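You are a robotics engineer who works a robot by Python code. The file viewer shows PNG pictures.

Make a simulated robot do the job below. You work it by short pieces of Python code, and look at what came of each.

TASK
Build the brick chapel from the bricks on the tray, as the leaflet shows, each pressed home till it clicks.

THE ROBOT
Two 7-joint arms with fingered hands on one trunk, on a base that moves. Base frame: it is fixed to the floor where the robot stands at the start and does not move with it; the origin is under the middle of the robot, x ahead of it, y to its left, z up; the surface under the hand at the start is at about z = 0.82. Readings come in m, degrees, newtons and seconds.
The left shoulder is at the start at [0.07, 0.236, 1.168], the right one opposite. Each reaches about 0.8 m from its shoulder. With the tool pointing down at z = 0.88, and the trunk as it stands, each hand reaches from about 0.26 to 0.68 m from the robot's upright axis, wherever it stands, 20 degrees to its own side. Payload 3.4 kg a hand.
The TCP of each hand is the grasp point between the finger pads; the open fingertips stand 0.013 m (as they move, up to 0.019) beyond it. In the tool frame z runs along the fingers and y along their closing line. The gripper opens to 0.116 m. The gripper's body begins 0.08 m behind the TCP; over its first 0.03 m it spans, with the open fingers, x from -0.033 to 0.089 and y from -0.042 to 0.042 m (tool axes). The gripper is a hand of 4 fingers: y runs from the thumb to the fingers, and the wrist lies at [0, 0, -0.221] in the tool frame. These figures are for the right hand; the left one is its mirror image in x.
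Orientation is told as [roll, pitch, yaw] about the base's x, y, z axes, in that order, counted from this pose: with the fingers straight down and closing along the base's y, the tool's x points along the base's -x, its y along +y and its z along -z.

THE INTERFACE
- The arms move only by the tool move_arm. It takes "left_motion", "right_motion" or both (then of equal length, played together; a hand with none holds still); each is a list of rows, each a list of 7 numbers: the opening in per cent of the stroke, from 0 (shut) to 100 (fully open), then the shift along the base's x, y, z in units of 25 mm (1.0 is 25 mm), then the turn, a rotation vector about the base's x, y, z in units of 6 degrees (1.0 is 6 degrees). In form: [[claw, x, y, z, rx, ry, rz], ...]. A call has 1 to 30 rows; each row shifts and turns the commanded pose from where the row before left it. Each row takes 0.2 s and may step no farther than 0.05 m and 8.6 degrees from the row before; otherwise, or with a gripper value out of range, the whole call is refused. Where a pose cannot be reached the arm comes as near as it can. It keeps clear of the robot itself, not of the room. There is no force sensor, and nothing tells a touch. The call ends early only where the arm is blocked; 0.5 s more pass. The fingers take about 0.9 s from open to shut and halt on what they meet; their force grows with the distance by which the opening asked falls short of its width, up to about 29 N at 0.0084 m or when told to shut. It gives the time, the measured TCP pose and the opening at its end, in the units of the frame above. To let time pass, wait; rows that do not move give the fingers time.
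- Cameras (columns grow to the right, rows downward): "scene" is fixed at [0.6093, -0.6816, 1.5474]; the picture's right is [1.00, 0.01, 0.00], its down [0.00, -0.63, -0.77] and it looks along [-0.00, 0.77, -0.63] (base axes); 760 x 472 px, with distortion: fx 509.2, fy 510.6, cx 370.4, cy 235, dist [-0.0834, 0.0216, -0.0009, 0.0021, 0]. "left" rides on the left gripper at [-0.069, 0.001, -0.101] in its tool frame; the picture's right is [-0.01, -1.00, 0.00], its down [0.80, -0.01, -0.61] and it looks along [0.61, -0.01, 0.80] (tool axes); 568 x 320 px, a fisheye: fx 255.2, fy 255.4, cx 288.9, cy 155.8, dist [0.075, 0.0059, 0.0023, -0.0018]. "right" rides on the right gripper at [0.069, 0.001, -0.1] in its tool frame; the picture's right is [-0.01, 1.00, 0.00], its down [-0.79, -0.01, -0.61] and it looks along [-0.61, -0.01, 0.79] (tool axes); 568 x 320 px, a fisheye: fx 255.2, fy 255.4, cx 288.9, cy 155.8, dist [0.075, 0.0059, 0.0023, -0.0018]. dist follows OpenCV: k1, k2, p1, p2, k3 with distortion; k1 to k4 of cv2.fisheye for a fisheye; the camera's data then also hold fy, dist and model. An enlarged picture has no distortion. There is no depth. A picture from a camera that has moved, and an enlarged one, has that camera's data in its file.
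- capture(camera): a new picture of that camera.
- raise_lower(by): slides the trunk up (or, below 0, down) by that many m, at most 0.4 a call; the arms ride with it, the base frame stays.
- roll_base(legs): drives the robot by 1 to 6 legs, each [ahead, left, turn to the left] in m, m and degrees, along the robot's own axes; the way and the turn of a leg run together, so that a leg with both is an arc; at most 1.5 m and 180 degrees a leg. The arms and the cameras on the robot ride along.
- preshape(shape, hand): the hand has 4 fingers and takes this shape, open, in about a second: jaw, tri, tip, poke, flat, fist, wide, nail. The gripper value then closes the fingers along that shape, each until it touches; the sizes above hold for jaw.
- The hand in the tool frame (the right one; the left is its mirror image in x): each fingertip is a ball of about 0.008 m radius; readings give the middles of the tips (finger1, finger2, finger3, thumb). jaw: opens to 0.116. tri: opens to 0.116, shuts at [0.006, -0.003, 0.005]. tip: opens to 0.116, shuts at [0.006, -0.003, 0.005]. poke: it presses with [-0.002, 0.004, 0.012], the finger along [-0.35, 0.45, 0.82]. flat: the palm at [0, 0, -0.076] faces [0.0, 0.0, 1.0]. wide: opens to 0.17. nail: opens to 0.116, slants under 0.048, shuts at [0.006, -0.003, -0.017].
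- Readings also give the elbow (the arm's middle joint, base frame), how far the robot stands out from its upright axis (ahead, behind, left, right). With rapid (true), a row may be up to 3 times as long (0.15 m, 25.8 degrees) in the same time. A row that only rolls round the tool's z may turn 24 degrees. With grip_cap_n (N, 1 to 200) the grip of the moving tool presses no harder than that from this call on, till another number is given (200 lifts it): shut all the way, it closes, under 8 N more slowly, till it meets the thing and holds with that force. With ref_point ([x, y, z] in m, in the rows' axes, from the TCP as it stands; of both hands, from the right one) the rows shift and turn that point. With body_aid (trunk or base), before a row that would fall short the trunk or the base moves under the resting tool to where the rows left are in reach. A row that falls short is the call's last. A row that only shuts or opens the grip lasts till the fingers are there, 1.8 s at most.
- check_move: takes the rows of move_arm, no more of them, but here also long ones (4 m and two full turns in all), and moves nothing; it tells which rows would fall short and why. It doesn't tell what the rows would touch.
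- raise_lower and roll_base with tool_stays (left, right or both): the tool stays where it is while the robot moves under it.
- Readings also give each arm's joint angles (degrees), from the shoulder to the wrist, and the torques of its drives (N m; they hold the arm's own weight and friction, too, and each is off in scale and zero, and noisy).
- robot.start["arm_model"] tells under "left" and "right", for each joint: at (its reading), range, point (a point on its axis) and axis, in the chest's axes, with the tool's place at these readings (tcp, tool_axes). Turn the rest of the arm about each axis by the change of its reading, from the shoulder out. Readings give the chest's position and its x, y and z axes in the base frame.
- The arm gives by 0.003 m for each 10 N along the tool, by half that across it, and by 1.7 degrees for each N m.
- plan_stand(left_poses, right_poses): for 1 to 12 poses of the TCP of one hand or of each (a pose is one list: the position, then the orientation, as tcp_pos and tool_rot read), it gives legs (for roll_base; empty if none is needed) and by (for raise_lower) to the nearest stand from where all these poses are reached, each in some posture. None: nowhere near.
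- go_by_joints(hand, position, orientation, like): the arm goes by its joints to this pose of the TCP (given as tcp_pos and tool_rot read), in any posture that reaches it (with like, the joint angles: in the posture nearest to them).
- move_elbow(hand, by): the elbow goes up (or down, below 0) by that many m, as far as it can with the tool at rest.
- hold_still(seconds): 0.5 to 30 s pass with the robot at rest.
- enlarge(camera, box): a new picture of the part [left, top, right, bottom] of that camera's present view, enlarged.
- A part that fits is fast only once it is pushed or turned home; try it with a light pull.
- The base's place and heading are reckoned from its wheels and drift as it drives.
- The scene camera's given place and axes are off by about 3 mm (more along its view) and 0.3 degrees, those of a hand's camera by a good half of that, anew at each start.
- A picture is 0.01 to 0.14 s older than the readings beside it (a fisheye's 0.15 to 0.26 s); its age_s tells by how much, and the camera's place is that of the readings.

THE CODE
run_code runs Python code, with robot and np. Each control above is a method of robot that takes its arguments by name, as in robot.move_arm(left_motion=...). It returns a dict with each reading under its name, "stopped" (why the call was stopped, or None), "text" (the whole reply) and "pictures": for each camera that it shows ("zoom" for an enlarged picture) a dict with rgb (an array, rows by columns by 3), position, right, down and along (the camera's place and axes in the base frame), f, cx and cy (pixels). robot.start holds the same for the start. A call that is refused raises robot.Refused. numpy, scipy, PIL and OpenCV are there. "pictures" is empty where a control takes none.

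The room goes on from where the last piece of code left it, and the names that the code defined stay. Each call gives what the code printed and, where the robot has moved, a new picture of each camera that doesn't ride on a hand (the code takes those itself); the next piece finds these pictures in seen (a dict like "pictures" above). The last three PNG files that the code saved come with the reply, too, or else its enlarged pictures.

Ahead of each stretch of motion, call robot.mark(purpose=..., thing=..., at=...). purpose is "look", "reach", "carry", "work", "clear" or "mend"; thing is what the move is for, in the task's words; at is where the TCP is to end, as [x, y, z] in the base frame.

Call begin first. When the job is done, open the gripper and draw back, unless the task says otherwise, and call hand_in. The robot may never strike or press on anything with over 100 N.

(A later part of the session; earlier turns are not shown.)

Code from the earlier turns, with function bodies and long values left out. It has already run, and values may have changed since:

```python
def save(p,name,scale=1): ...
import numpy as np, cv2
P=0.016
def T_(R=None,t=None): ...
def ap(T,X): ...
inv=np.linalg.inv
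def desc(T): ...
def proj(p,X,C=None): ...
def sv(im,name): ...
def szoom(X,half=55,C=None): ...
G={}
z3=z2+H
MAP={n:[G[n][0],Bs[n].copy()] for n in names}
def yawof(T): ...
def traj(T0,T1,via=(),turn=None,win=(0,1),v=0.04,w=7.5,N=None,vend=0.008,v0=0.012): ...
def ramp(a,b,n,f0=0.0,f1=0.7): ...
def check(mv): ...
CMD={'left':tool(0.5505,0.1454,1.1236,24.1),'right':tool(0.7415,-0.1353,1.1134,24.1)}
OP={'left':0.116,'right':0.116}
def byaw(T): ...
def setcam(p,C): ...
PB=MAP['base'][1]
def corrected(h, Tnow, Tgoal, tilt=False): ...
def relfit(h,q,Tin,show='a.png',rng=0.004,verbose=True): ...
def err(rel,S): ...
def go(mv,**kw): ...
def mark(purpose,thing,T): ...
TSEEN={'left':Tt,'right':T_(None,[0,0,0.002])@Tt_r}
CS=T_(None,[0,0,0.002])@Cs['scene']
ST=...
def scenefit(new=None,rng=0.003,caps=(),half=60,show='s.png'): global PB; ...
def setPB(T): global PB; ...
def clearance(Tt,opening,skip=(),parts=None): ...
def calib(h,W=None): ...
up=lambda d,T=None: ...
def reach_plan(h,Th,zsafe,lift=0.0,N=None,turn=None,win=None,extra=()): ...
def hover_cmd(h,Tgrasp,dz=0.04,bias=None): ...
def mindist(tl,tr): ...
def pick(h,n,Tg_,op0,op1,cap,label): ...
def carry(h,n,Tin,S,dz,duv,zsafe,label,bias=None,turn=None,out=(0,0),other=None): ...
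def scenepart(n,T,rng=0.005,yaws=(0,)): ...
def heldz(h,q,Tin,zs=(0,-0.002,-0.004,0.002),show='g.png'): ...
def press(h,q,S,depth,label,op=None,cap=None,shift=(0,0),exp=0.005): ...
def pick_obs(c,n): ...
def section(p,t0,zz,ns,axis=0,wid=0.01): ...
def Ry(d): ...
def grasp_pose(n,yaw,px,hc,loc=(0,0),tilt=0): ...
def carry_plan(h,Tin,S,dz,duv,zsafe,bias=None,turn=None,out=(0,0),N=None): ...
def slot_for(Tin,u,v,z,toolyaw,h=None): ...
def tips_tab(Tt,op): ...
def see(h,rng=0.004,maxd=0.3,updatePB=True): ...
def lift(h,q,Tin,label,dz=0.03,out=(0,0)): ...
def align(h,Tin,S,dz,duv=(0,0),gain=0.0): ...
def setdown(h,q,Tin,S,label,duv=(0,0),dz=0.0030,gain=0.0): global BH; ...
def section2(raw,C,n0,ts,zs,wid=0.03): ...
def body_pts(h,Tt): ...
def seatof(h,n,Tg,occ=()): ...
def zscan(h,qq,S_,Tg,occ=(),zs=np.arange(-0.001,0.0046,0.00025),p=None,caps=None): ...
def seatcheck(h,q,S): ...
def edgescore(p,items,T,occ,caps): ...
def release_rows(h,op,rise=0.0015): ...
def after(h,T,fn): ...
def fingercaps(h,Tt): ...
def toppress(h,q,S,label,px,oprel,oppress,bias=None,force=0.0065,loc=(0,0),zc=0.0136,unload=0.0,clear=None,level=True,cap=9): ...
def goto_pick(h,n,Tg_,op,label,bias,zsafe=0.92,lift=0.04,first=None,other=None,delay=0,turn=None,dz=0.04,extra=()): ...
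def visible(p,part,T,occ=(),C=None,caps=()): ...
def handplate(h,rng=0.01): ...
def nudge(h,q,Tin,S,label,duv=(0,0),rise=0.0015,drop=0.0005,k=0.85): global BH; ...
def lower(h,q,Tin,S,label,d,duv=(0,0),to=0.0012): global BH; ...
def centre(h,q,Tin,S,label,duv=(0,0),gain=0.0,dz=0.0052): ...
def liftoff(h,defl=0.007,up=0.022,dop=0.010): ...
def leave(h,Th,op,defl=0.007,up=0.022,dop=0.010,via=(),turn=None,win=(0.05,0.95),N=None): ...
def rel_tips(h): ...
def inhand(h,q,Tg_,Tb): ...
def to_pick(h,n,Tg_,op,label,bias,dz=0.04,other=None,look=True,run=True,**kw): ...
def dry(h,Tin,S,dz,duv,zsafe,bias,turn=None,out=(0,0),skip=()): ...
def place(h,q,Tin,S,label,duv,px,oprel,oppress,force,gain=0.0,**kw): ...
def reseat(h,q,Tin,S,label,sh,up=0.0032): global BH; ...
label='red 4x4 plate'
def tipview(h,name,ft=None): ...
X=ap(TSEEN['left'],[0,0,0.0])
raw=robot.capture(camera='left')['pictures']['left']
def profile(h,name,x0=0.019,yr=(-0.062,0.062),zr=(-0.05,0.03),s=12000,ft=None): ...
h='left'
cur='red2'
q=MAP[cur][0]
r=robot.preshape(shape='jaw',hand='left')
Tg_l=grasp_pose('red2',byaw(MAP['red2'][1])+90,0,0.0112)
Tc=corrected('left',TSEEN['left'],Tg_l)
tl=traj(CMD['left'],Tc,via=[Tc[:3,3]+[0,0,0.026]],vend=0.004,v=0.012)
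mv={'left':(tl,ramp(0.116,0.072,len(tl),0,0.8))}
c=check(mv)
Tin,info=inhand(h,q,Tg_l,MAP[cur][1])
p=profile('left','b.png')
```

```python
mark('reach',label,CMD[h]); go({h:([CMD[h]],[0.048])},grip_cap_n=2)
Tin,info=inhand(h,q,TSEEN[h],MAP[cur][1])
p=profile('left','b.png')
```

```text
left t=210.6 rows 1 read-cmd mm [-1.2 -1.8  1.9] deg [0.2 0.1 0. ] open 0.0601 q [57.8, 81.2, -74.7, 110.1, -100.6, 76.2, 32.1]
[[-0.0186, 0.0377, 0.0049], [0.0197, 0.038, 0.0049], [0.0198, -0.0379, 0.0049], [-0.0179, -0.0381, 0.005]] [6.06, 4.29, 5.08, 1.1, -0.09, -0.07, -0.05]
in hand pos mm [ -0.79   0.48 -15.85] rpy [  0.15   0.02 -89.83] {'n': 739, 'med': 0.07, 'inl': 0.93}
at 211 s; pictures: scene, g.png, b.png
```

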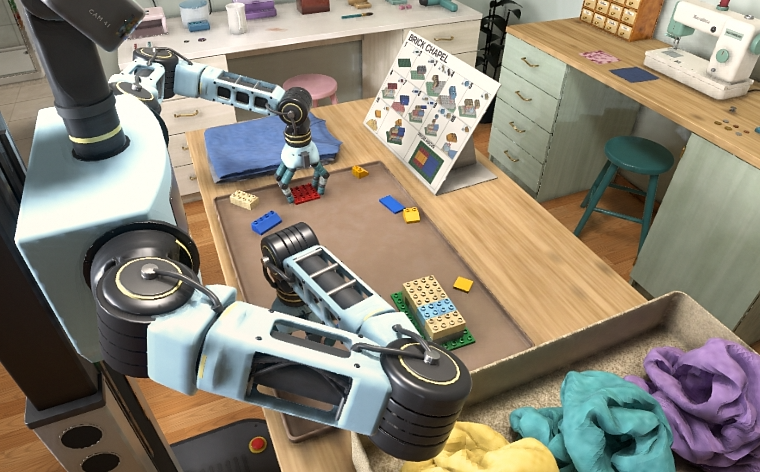

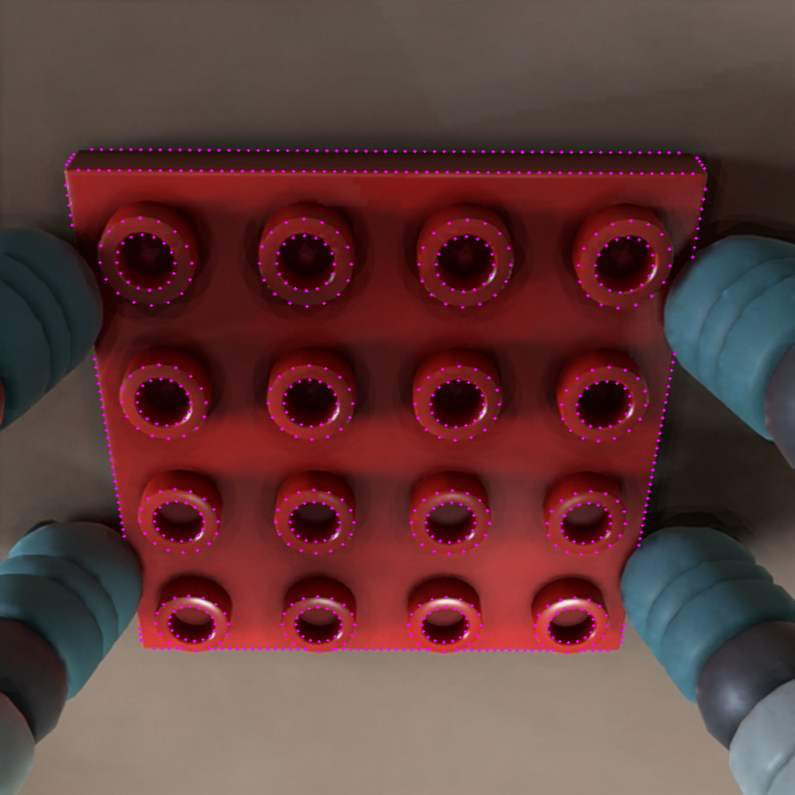

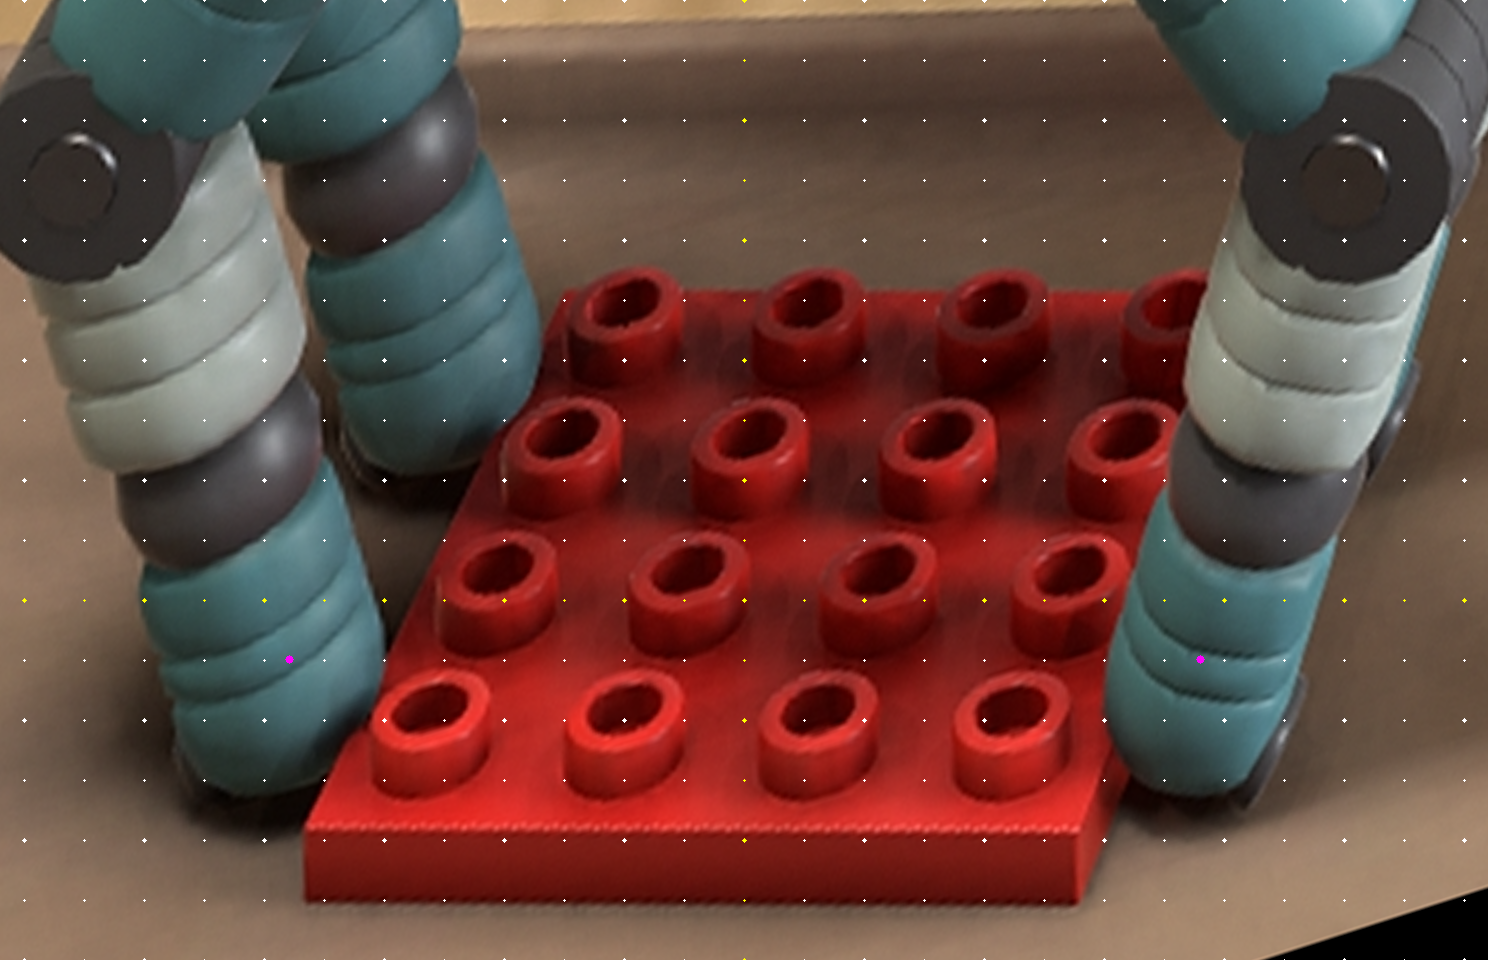

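```python
Tin0=Tin
tl=[T_(None,[0,0,z_])@CMD[h] for z_ in (0.001,0.0022,0.004,0.007)]
mark('carry',label,tl[-1]); go({h:(tl,OP[h])})
Tin,info=heldz(h,q,Tin0,zs=(0,-0.002,-0.004,-0.006)); print(ST[h+'_fingertips'])
TS0=TSEEN[h]; TSEEN[h]=T_(None,[0,0,0.007])@TS0
p=profile('left','b.png')
```

```text
left t=212.0 rows 4 read-cmd mm [ 0.7 -0.9  1.9] deg [0.2 0.1 0. ] open 0.0464 q [58.4, 81.5, -74.0, 110.6, -99.9, 77.3, 32.1]
in hand pos mm [ -0.09   0.17 -23.25] rpy [  0.26  -0.12 -89.86] {'n': 663, 'med': 0.07, 'inl': 0.91}
[[-0.0193, 0.0303, 0.0038], [0.0181, 0.0299, 0.0039], [0.0191, -0.0312, 0.0042], [-0.018, -0.0311, 0.0036]]
at 212 s; pictures: scene, g.png, b.png
```

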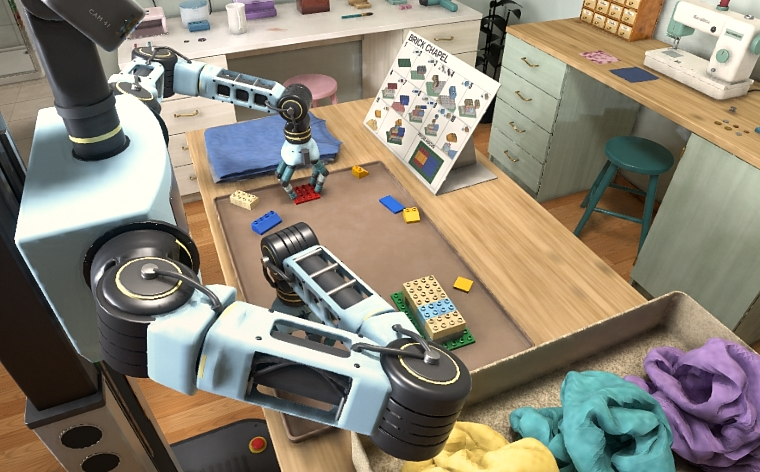

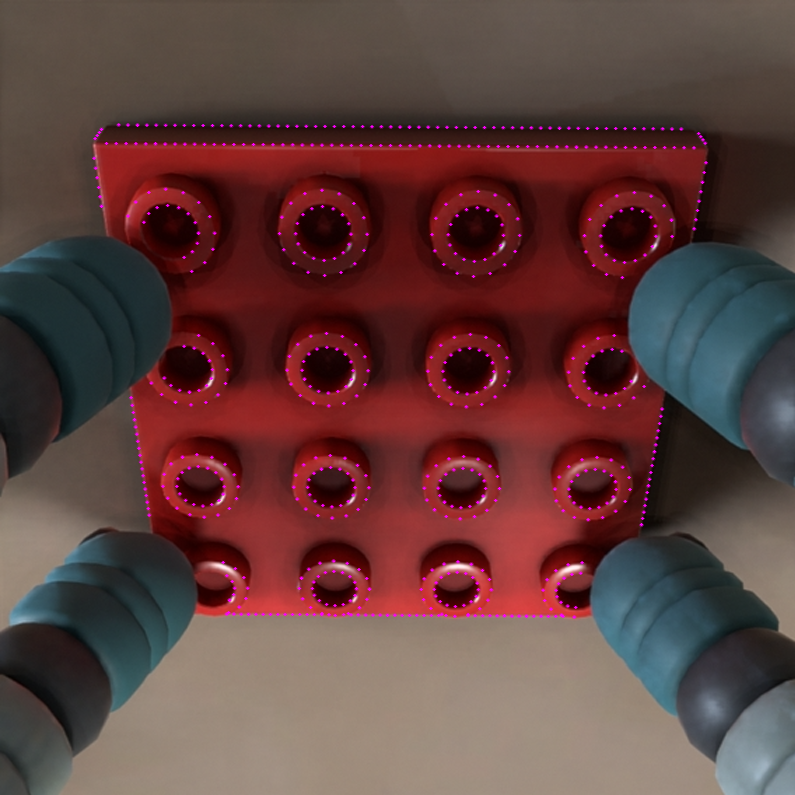

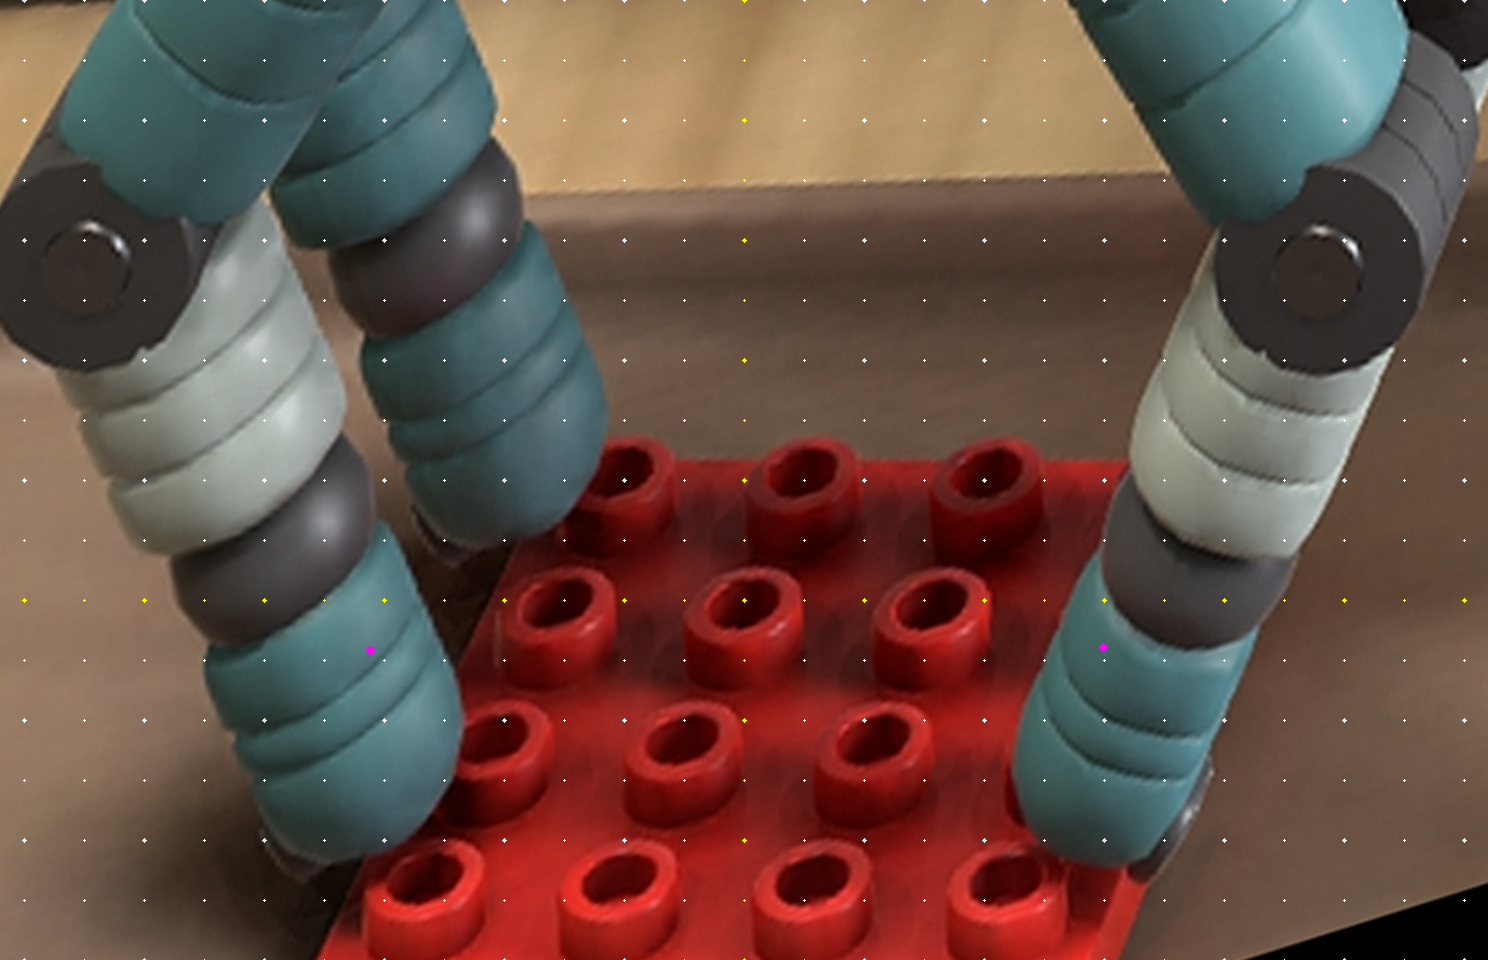

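```python
TSEEN[h]=MAP[cur][1]@inv(Tin)
Tc=T_(None,[0,0,-0.0005])@CMD[h]
mark('mend',label,Tc); go({h:([Tc,Tc],[0.040,0.020])},grip_cap_n=3)
Tin,info=heldz(h,q,Tin,zs=(0,-0.002,0.002)); print(ST[h+'_fingertips'])
TSEEN[h]=MAP[cur][1]@inv(Tin); print('tcp-cmd',(TSEEN[h][:3,3]-CMD[h][:3,3])*1e3)
p=profile('left','b.png',zr=(-0.03,0.04))
```

```text
left t=213.1 rows 2 read-cmd mm [ 0.8 -0.8  2.7] deg [0.2 0.1 0. ] open 0.0388 q [58.4, 81.4, -74.0, 110.5, -99.9, 77.4, 32.0]
in hand pos mm [ -0.57   0.5  -23.89] rpy [  0.22  -0.22 -90.05] {'n': 590, 'med': 0.069, 'inl': 0.9}
[[-0.0185, 0.0272, 0.0039], [0.019, 0.0273, 0.0034], [0.0189, -0.0262, 0.0046], [-0.0181, -0.0266, 0.0037]]
tcp-cmd [1.144  1.1878 1.8448]
at 213 s; pictures: scene, g.png, b.png
```

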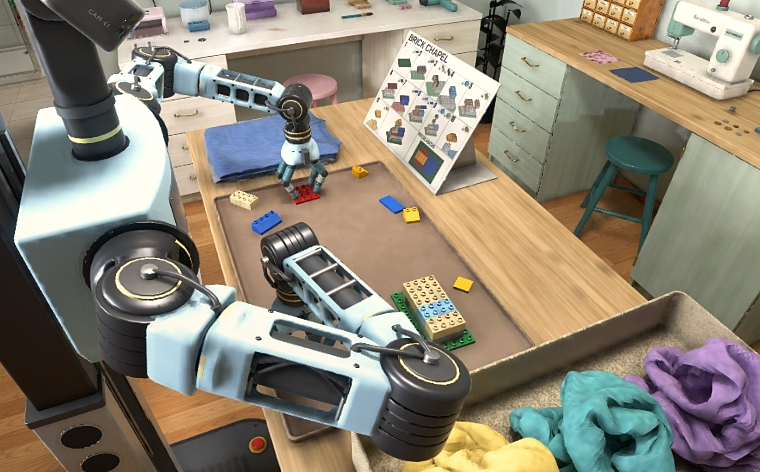

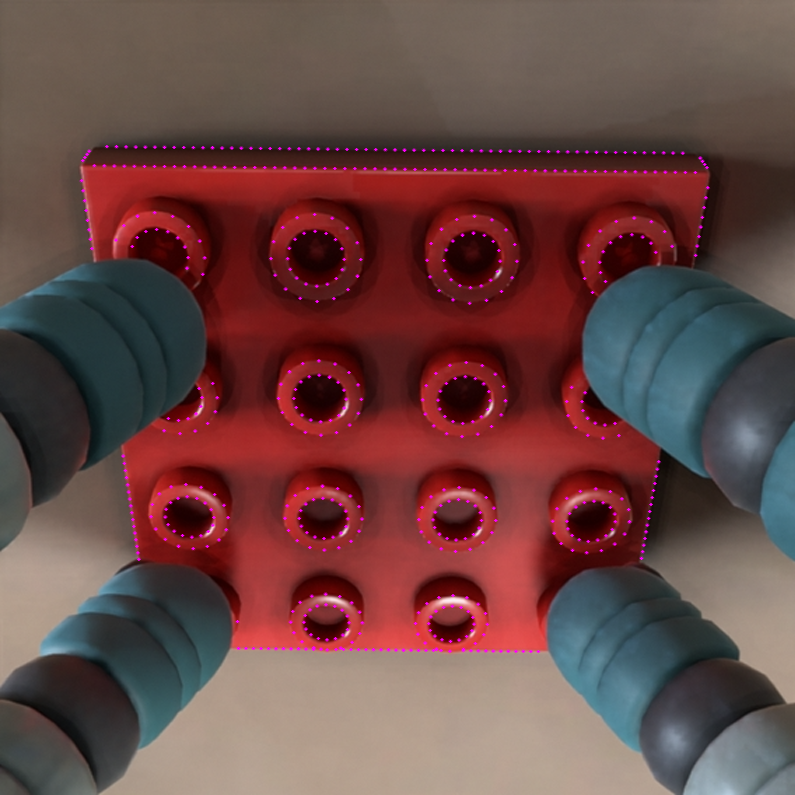

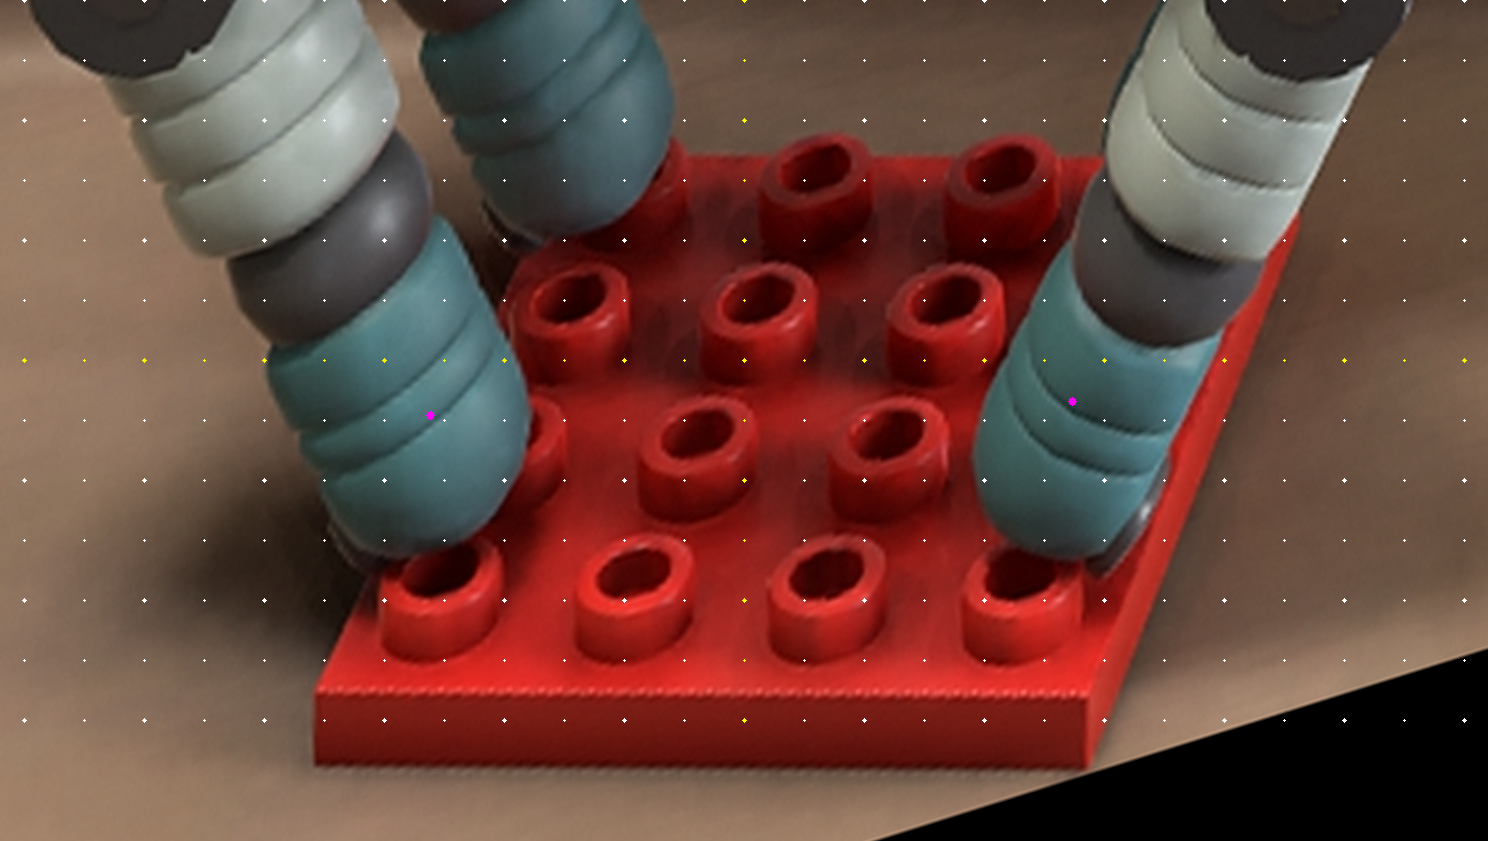

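```python
Tin0=Tin
tl=[T_(None,[0,0,z_])@CMD[h] for z_ in (0.001,0.002,0.004,0.007)]
mark('carry',label,tl[-1]); go({h:(tl,OP[h])})
Tin,info=heldz(h,q,Tin0,zs=(0,-0.002,-0.004,-0.006)); print(ST[h+'_fingertips'])
p=profile('left','b.png',zr=(-0.03,0.04))
```

```text
left t=214.3 rows 4 read-cmd mm [-0.7 -1.   2.2] deg [0.1 0.2 0. ] open 0.0388 q [58.8, 81.8, -73.5, 111.0, -99.5, 78.2, 32.0]
in hand pos mm [ -0.61   0.49 -24.  ] rpy [  0.18  -0.3  -90.1 ] {'n': 594, 'med': 0.069, 'inl': 0.9}
[[-0.019, 0.0268, 0.0054], [0.019, 0.0273, 0.0034], [0.0188, -0.0277, 0.0037], [-0.0181, -0.0266, 0.0037]]
at 214 s; pictures: scene, g.png, b.png
```

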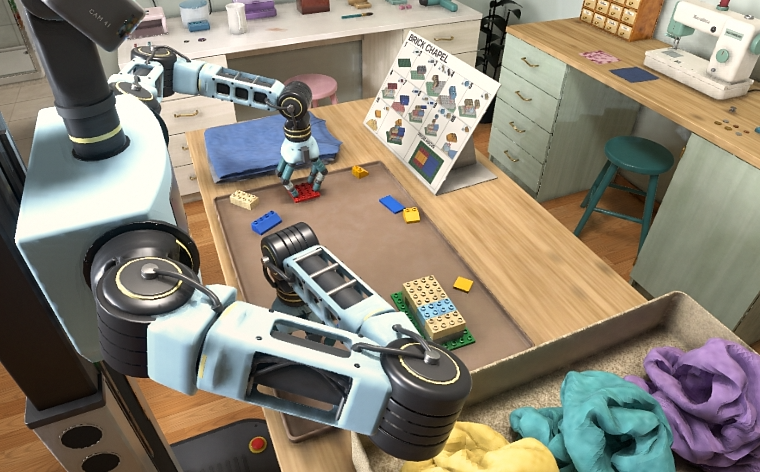

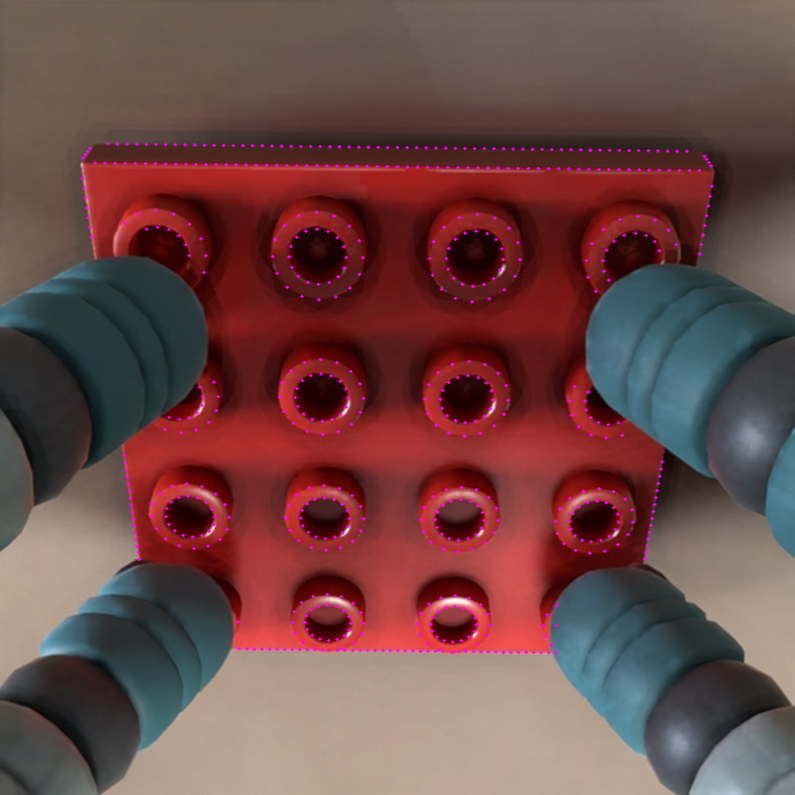

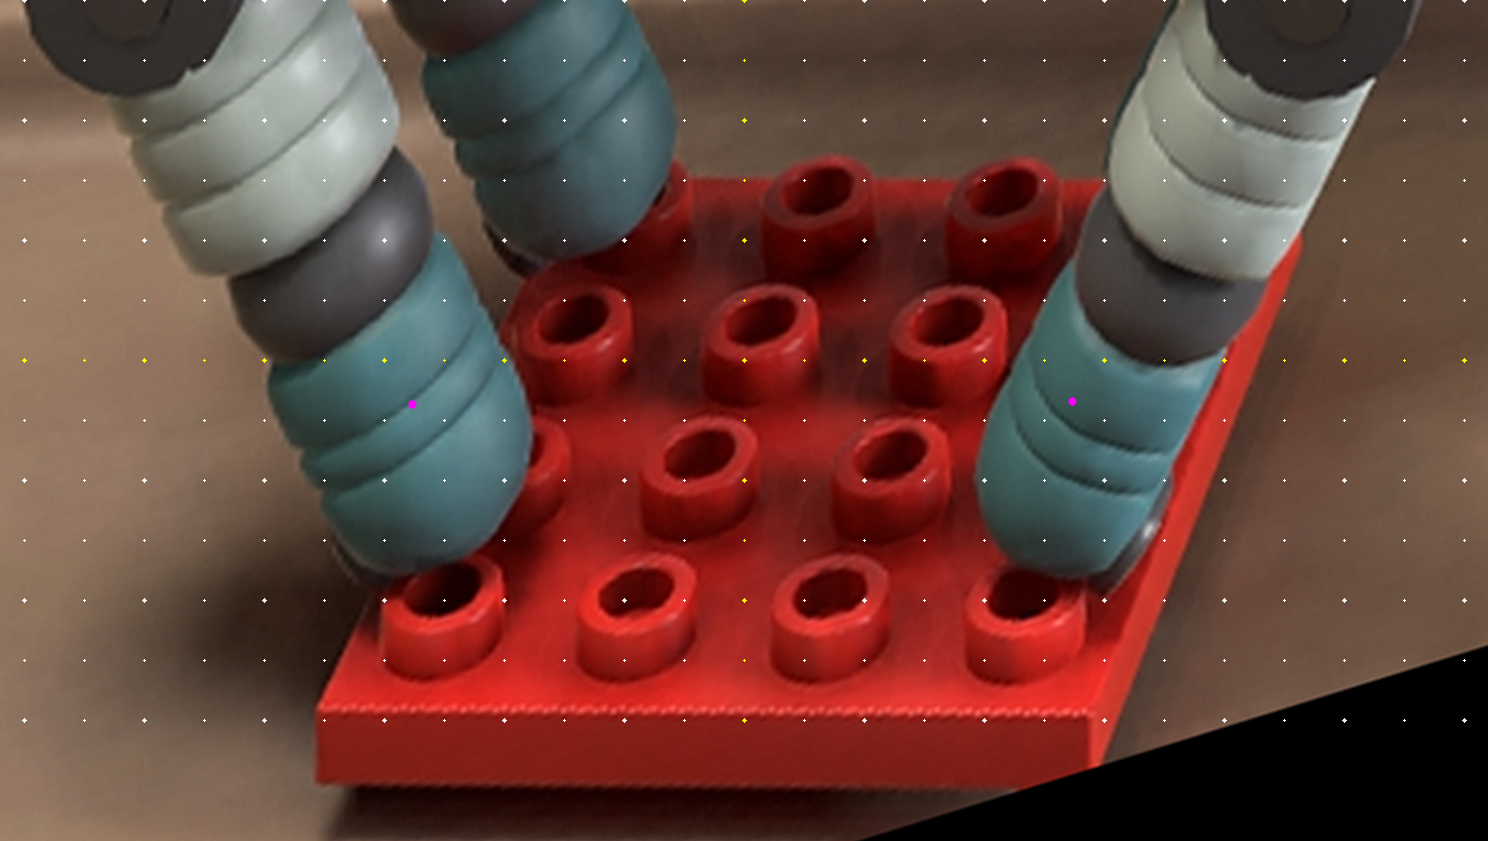

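```python
import time
time.sleep(1.2)
Tin,info=heldz(h,q,Tin,zs=(0,-0.002))
Tp,i1=scenefit(rng=0.004,show=None); setPB(Tp)
S=slot_for(Tin,3,3,z3,111.8); print(desc(S))
def carry_path(h,Tin,S,dz,duv,via,bias,v=0.03,win=(0.1,0.85),turn=None,vend=0.005,v0=0.008):
    _,Tw=carry_plan(h,Tin,S,dz,duv,0.9,bias,turn); Tc=T_(None,-np.array(bias))@Tw
    return traj(CMD[h],Tc,via=via(CMD[h][:3,3],Tc[:3,3]),win=win,v=v,vend=vend,v0=v0,turn=turn),Tw
def show_path(h,tl,Tin,skip=()):
    oh='left' if h=='right' else 'right'
    print(check({h:(tl,OP[h])}),mindist(tl,[CMD[oh]]))
    for T in tl: print(np.round(T[:3,3],4),round(yawof(T),1),'uvz',np.round((inv(PB)@T@Tin)[:3,3]/[P,P,1e-3]+[5,3,0],1),[(float(a),b) for a,b in clearance(T,OP[h],skip=skip)[:1]])
tl,Tw=carry_path(h,Tin,S,0.009,(0,0),lambda a,e:[a+[0,0,0.015],a+0.15*(e-a)*[1,1,0]+[0,0,0.025],np.r_[(a+0.7*(e-a))[:2],e[2]+0.010],e+[0,0,0.010]],(0.0005,-0.001,0.0005))
show_path(h,tl,Tin,skip=(cur,))
```

```text
in hand pos mm [ -0.6    0.46 -23.88] rpy [  0.2   -0.27 -90.13] {'n': 589, 'med': 0.067, 'inl': 0.89}
plate moved pos mm [0.51 0.39 0.  ] rpy [ 0.    0.   -0.28] {'n': 3223, 'med': 0.13, 'inl': 0.69}
pos mm [-32.    0.   44.8] rpy [ 0.  0. 90.]
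every row is in reach (18 rows) 0.243
[0.4529 0.3407 0.864 ] 116.5 uvz [-24.4  -4.   18.1] [(65.4, 'bs2')]
[0.4684 0.3194 0.8707] 116.5 uvz [-22.8  -3.6  24.8] [(64.2, 'bs2')]
[0.4855 0.296  0.8748] 116.3 uvz [-21.   -3.1  28.9] [(64.0, 'bs2')]
[0.5026 0.2725 0.8787] 116.0 uvz [-19.3  -2.7  32.8] [(71.2, 'bs2')]
[0.5197 0.2491 0.8826] 115.6 uvz [-17.5  -2.2  36.8] [(78.3, 'bs2')]
[0.5368 0.2256 0.8865] 115.2 uvz [-15.7  -1.8  40.6] [(93.4, 'bs2')]
[0.5539 0.2021 0.8904] 114.8 uvz [-14.   -1.3  44.5] [(113.1, 'os1')]
[0.571  0.1787 0.8942] 114.3 uvz [-12.2  -0.9  48.3] [(111.3, 'os1')]
[0.5882 0.1552 0.8978] 113.8 uvz [-10.5  -0.4  51.9] [(108.5, 'os1')]
[0.6053 0.1316 0.9011] 113.4 uvz [-8.7  0.  55.2] [(110.6, 'os1')]
[0.6225 0.1081 0.904 ] 112.9 uvz [-6.9  0.5 58.1] [(104.7, 'tan2')]
[0.6397 0.0845 0.9064] 112.5 uvz [-5.2  0.9 60.5] [(78.3, 'tan2')]
[0.6569 0.0609 0.9082] 112.2 uvz [-3.4  1.4 62.3] [(53.5, 'tan2')]
[0.6742 0.0372 0.9091] 111.9 uvz [-1.6  1.8 63.3] [(33.0, 'tan2')]
[0.6914 0.0135 0.909 ] 111.9 uvz [ 0.1  2.3 63.1] [(25.2, 'tan2')]
[ 0.7065 -0.0071  0.9081] 111.9 uvz [ 1.7  2.7 62.3] [(24.3, 'tan2')]
[ 0.7164 -0.0207  0.9058] 111.9 uvz [ 2.7  2.9 60. ] [(22.0, 'tan2')]
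[ 0.7185 -0.0236  0.8992] 111.9 uvz [ 2.9  3.  53.3] [(15.4, 'tan2')]
at 214 s; pictures: scene, g.png
```

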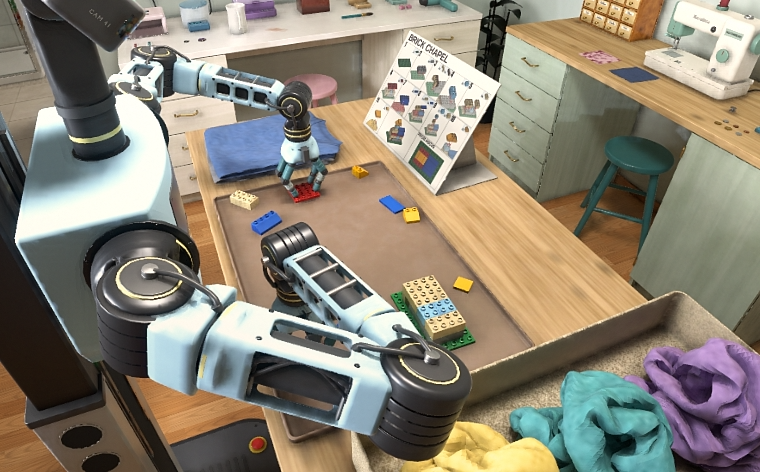

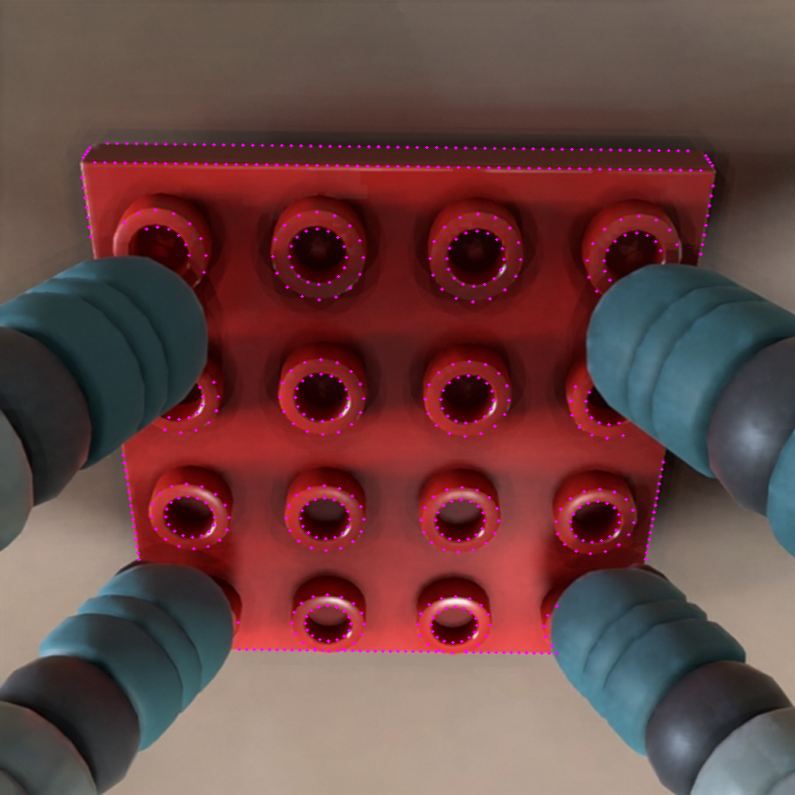

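```python
def run_carry(h,n,tl,Tw,Tin,S,label,other=None):
    mv={h:(tl,OP[h])}
    if other: mv.update(other)
    c=check(mv); assert c.startswith('every'),c
    MAP.pop(n,None); mark('carry',label,tl[-1]); go(mv); TSEEN[h]=Tw
    Tg,Tin,rel,_=relfit(h,G[n][0],Tin); d,r_=err(rel,S); print(ST[h+'_joint torques'],ST[h+'_fingertips'])
    return Tg,Tin,rel
Tg,Tin,rel=run_carry(h,cur,tl,Tw,Tin,S,label)
```

```text
left t=219.3 rows 18 read-cmd mm [-1.4 -1.   1.5] deg [-0.3 -0.1 -0.1] open 0.0385 q [76.4, -2.3, -79.1, 63.0, -107.3, 93.4, 61.2]
build {'n': 1593, 'med': 0.066, 'inl': 0.88} tcp-cmd mm [ 0.8  -1.7   0.57] rot [-0.31 -0.21 -0.07]
held {'n': 578, 'med': 0.07, 'inl': 0.94} in hand pos mm [ -0.69   0.19 -24.27] rpy [  0.08  -0.15 -90.39]
off slot (u,v,z) mm [1.   0.32 8.68] rot deg [ 0.24 -0.29 -0.33]
[13.26, -1.77, 4.49, 1.64, -0.07, -0.17, -0.08] [[-0.0184, 0.0256, 0.0046], [0.019, 0.0273, 0.0034], [0.0193, -0.0262, 0.0038], [-0.0181, -0.0266, 0.0037]]
at 219 s; pictures: scene, a.png
```

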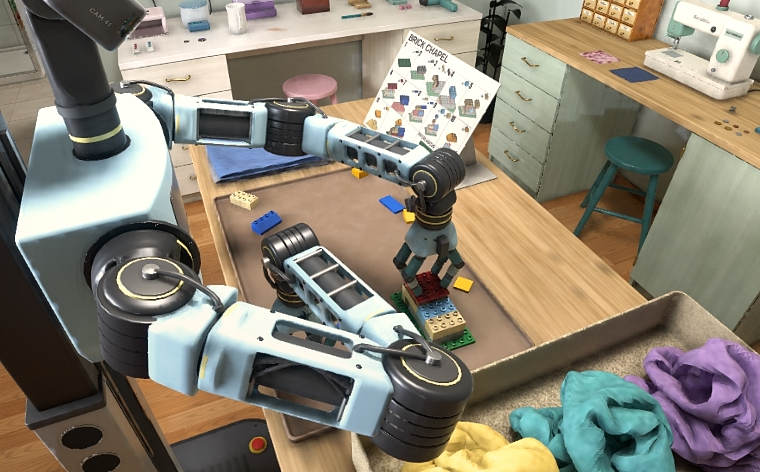

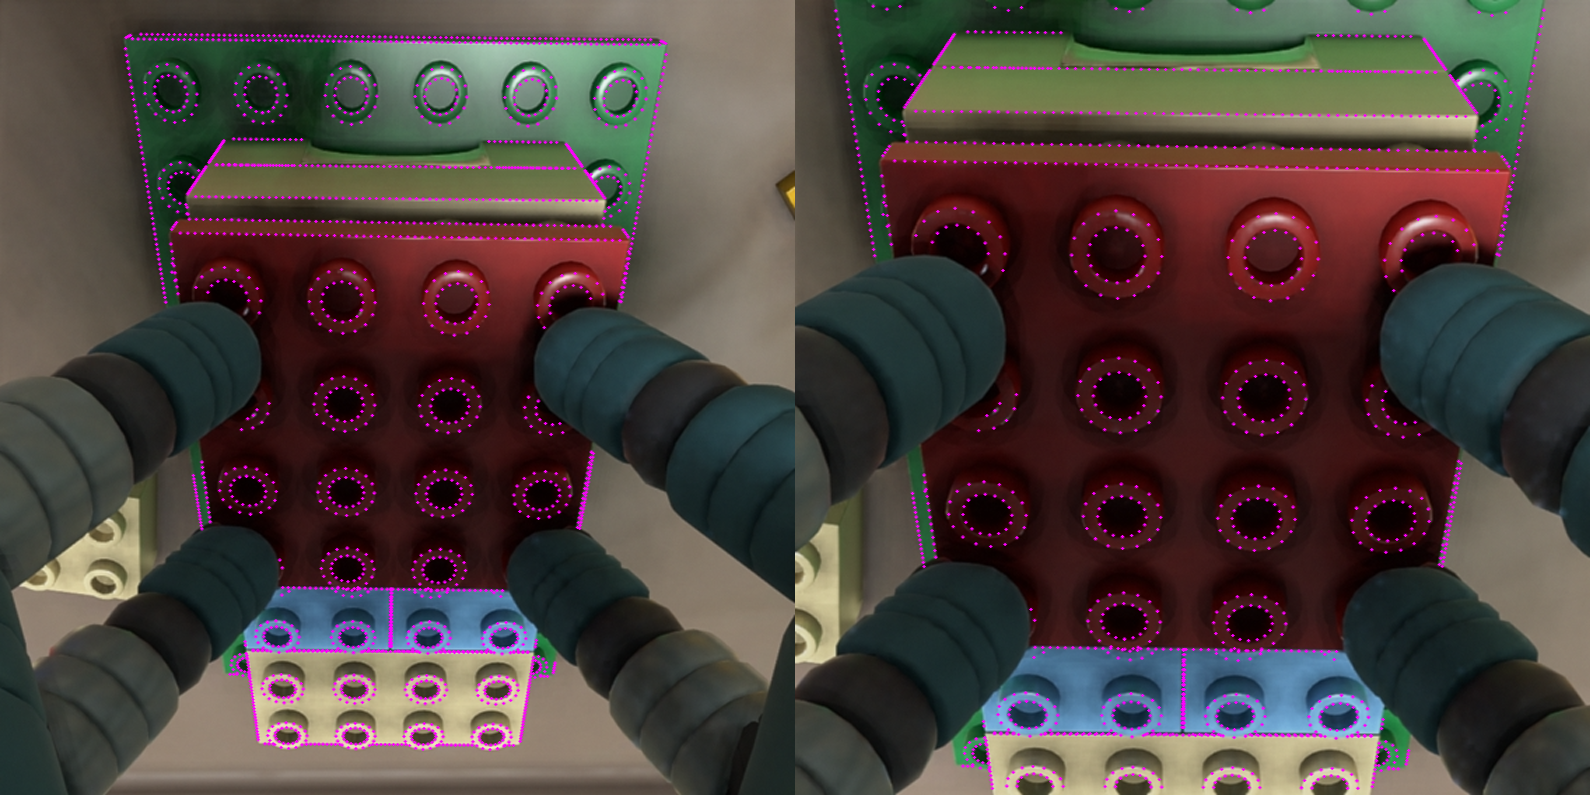

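```python
Tg,Tin,rel,d,r_=centre(h,q,Tin,S,label,(0,0),0.0,dz=0.005)
Tg,Tin,rel,d,r_=lower(h,q,Tin,S,label,d,(0,0))
```

```text
left t=220.2 rows 2 read-cmd mm [-0.7 -1.1  1.2] deg [-0.2  0.   0.1] open 0.0385 q [76.1, -2.0, -79.3, 63.3, -107.4, 93.2, 61.7]
build {'n': 1770, 'med': 0.067, 'inl': 0.84} tcp-cmd mm [ 0.8 -2.1  0.8] rot [-0.19 -0.19  0.11]
held {'n': 585, 'med': 0.071, 'inl': 0.93} in hand pos mm [ -0.64   0.21 -24.24] rpy [  0.22  -0.06 -90.42]
off slot (u,v,z) mm [ 0.31 -0.13  5.26] rot deg [ 0.16 -0.03  0.14]
left t=220.7 rows 2 read-cmd mm [-0.9 -0.6  4.1] deg [-0.2 -0.1  0.1] open 0.0384 q [75.9, -1.9, -79.4, 63.5, -107.5, 93.0, 61.8]
build {'n': 1845, 'med': 0.072, 'inl': 0.86} tcp-cmd mm [ 0.7  -1.97  3.17] rot [-0.18 -0.23 -0.11]
held {'n': 586, 'med': 0.072, 'inl': 0.89} in hand pos mm [ -0.72   0.18 -24.21] rpy [  0.32   0.03 -90.47]
off slot (u,v,z) mm [ 0.04 -0.06  3.6 ] rot deg [ 0.11  0.07 -0.12]
[11.13, -0.44, 3.48, 1.5, 0.0, 0.32, -0.12]
at 221 s; pictures: scene, a.png
```

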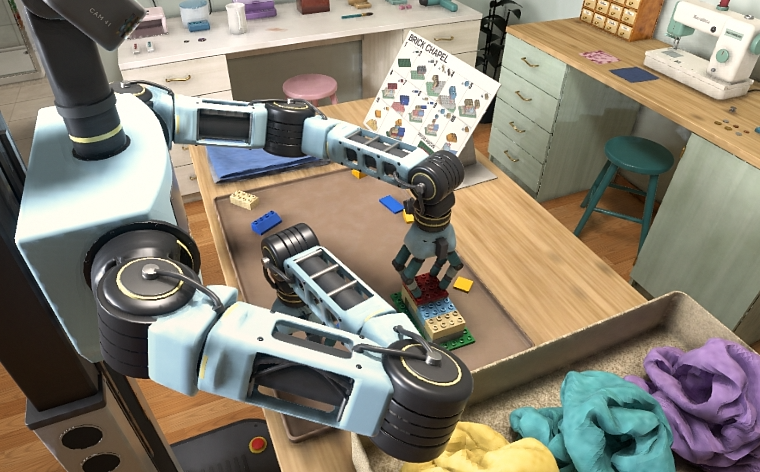

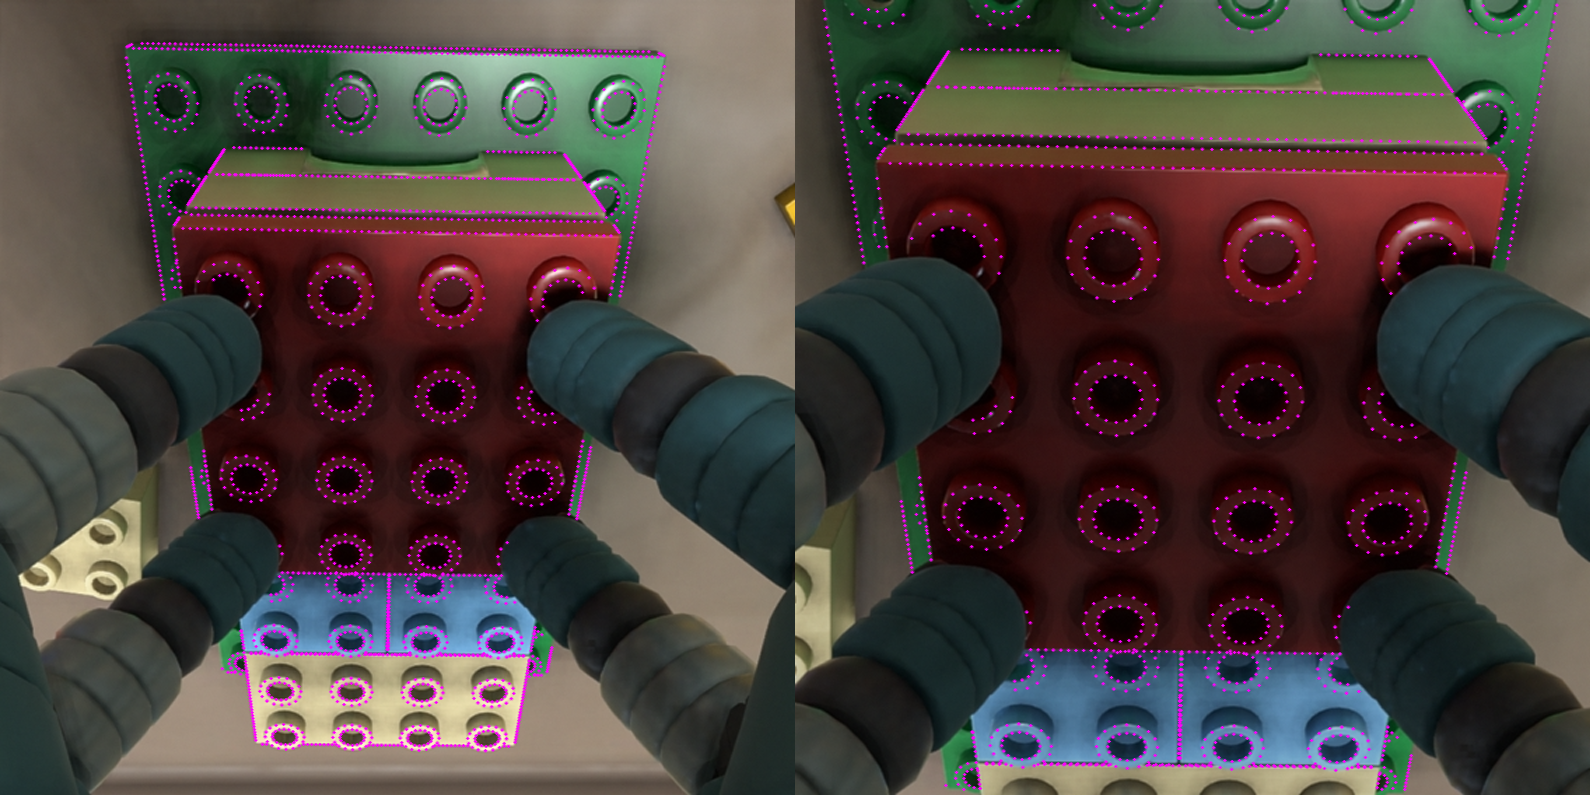

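```python
Tg,T,zz,_=press(h,q,S,0.012,label,op=0.034,cap=9,exp=0.008)
```

```text
left t=221.7 rows 4 read-cmd mm [-1.1 -1.5 15.3] deg [-0.3 -0.4 -0. ] open 0.0397 q [75.7, -2.2, -79.6, 62.6, -107.8, 92.4, 61.2]
build {'n': 1786, 'med': 0.069, 'inl': 0.86} tcp-cmd mm [ 0.52 -1.97 13.07] rot [-0.16 -0.49 -0.18]
height scan: best 3.00 mm score at 0/1/2/3/4: [2.04 2.19 2.61 4.09 2.52] n 536
in hand pos mm [ -0.72   0.04 -22.71] rpy [  0.33   0.39 -90.28]
[0.27, -0.37, -2.93, -0.78, 0.29, -0.05, -0.15] [[-0.0192, 0.0262, 0.0036], [0.0183, 0.0262, 0.0048], [0.0194, -0.0271, 0.0032], [-0.0181, -0.0266, 0.0037]]
at 222 s; pictures: scene, b.png
```

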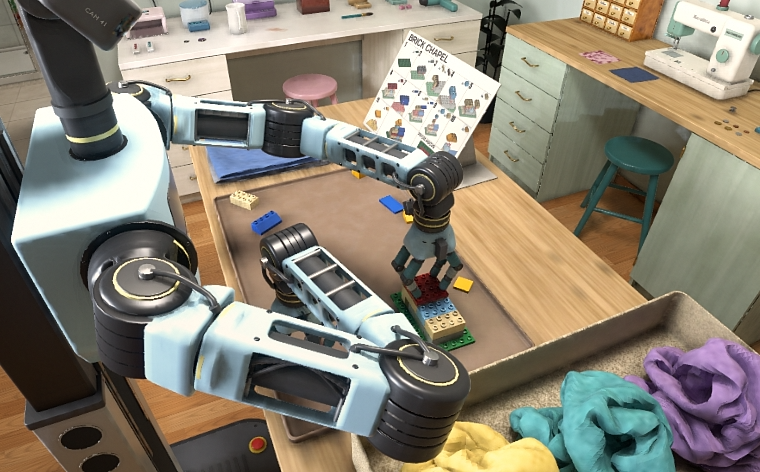

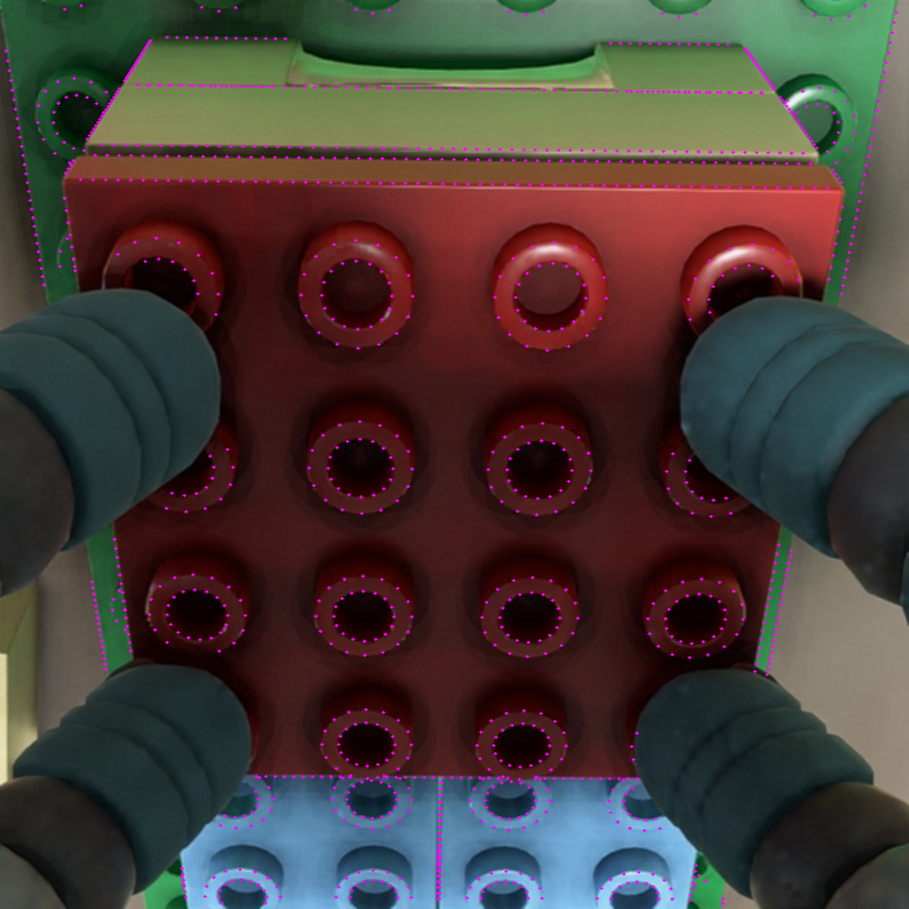

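```python
Tg,T,zz,_=press(h,q,S,0.006,label,exp=0.004)
```

```text
left t=222.3 rows 2 read-cmd mm [-2.1 -1.6 20. ] deg [-0.2 -0.6 -0. ] open 0.0407 q [75.6, -2.3, -79.7, 62.3, -107.9, 92.1, 61.0]
build {'n': 1782, 'med': 0.066, 'inl': 0.83} tcp-cmd mm [ 0.3  -2.03 18.37] rot [-0.2  -0.66 -0.19]
height scan: best 3.00 mm score at 0/1/2/3/4: [2.09 2.2  2.81 4.16 2.43] n 533
in hand pos mm [ -0.7   -0.13 -22.02] rpy [  0.43   0.54 -90.27]
[-5.53, 0.33, -6.06, -1.53, 0.35, -0.21, -0.11] [[-0.0186, 0.0259, 0.0028], [0.0183, 0.0262, 0.0048], [0.0194, -0.0271, 0.0032], [-0.0181, -0.0266, 0.0037]]
at 222 s; pictures: scene, b.png
```

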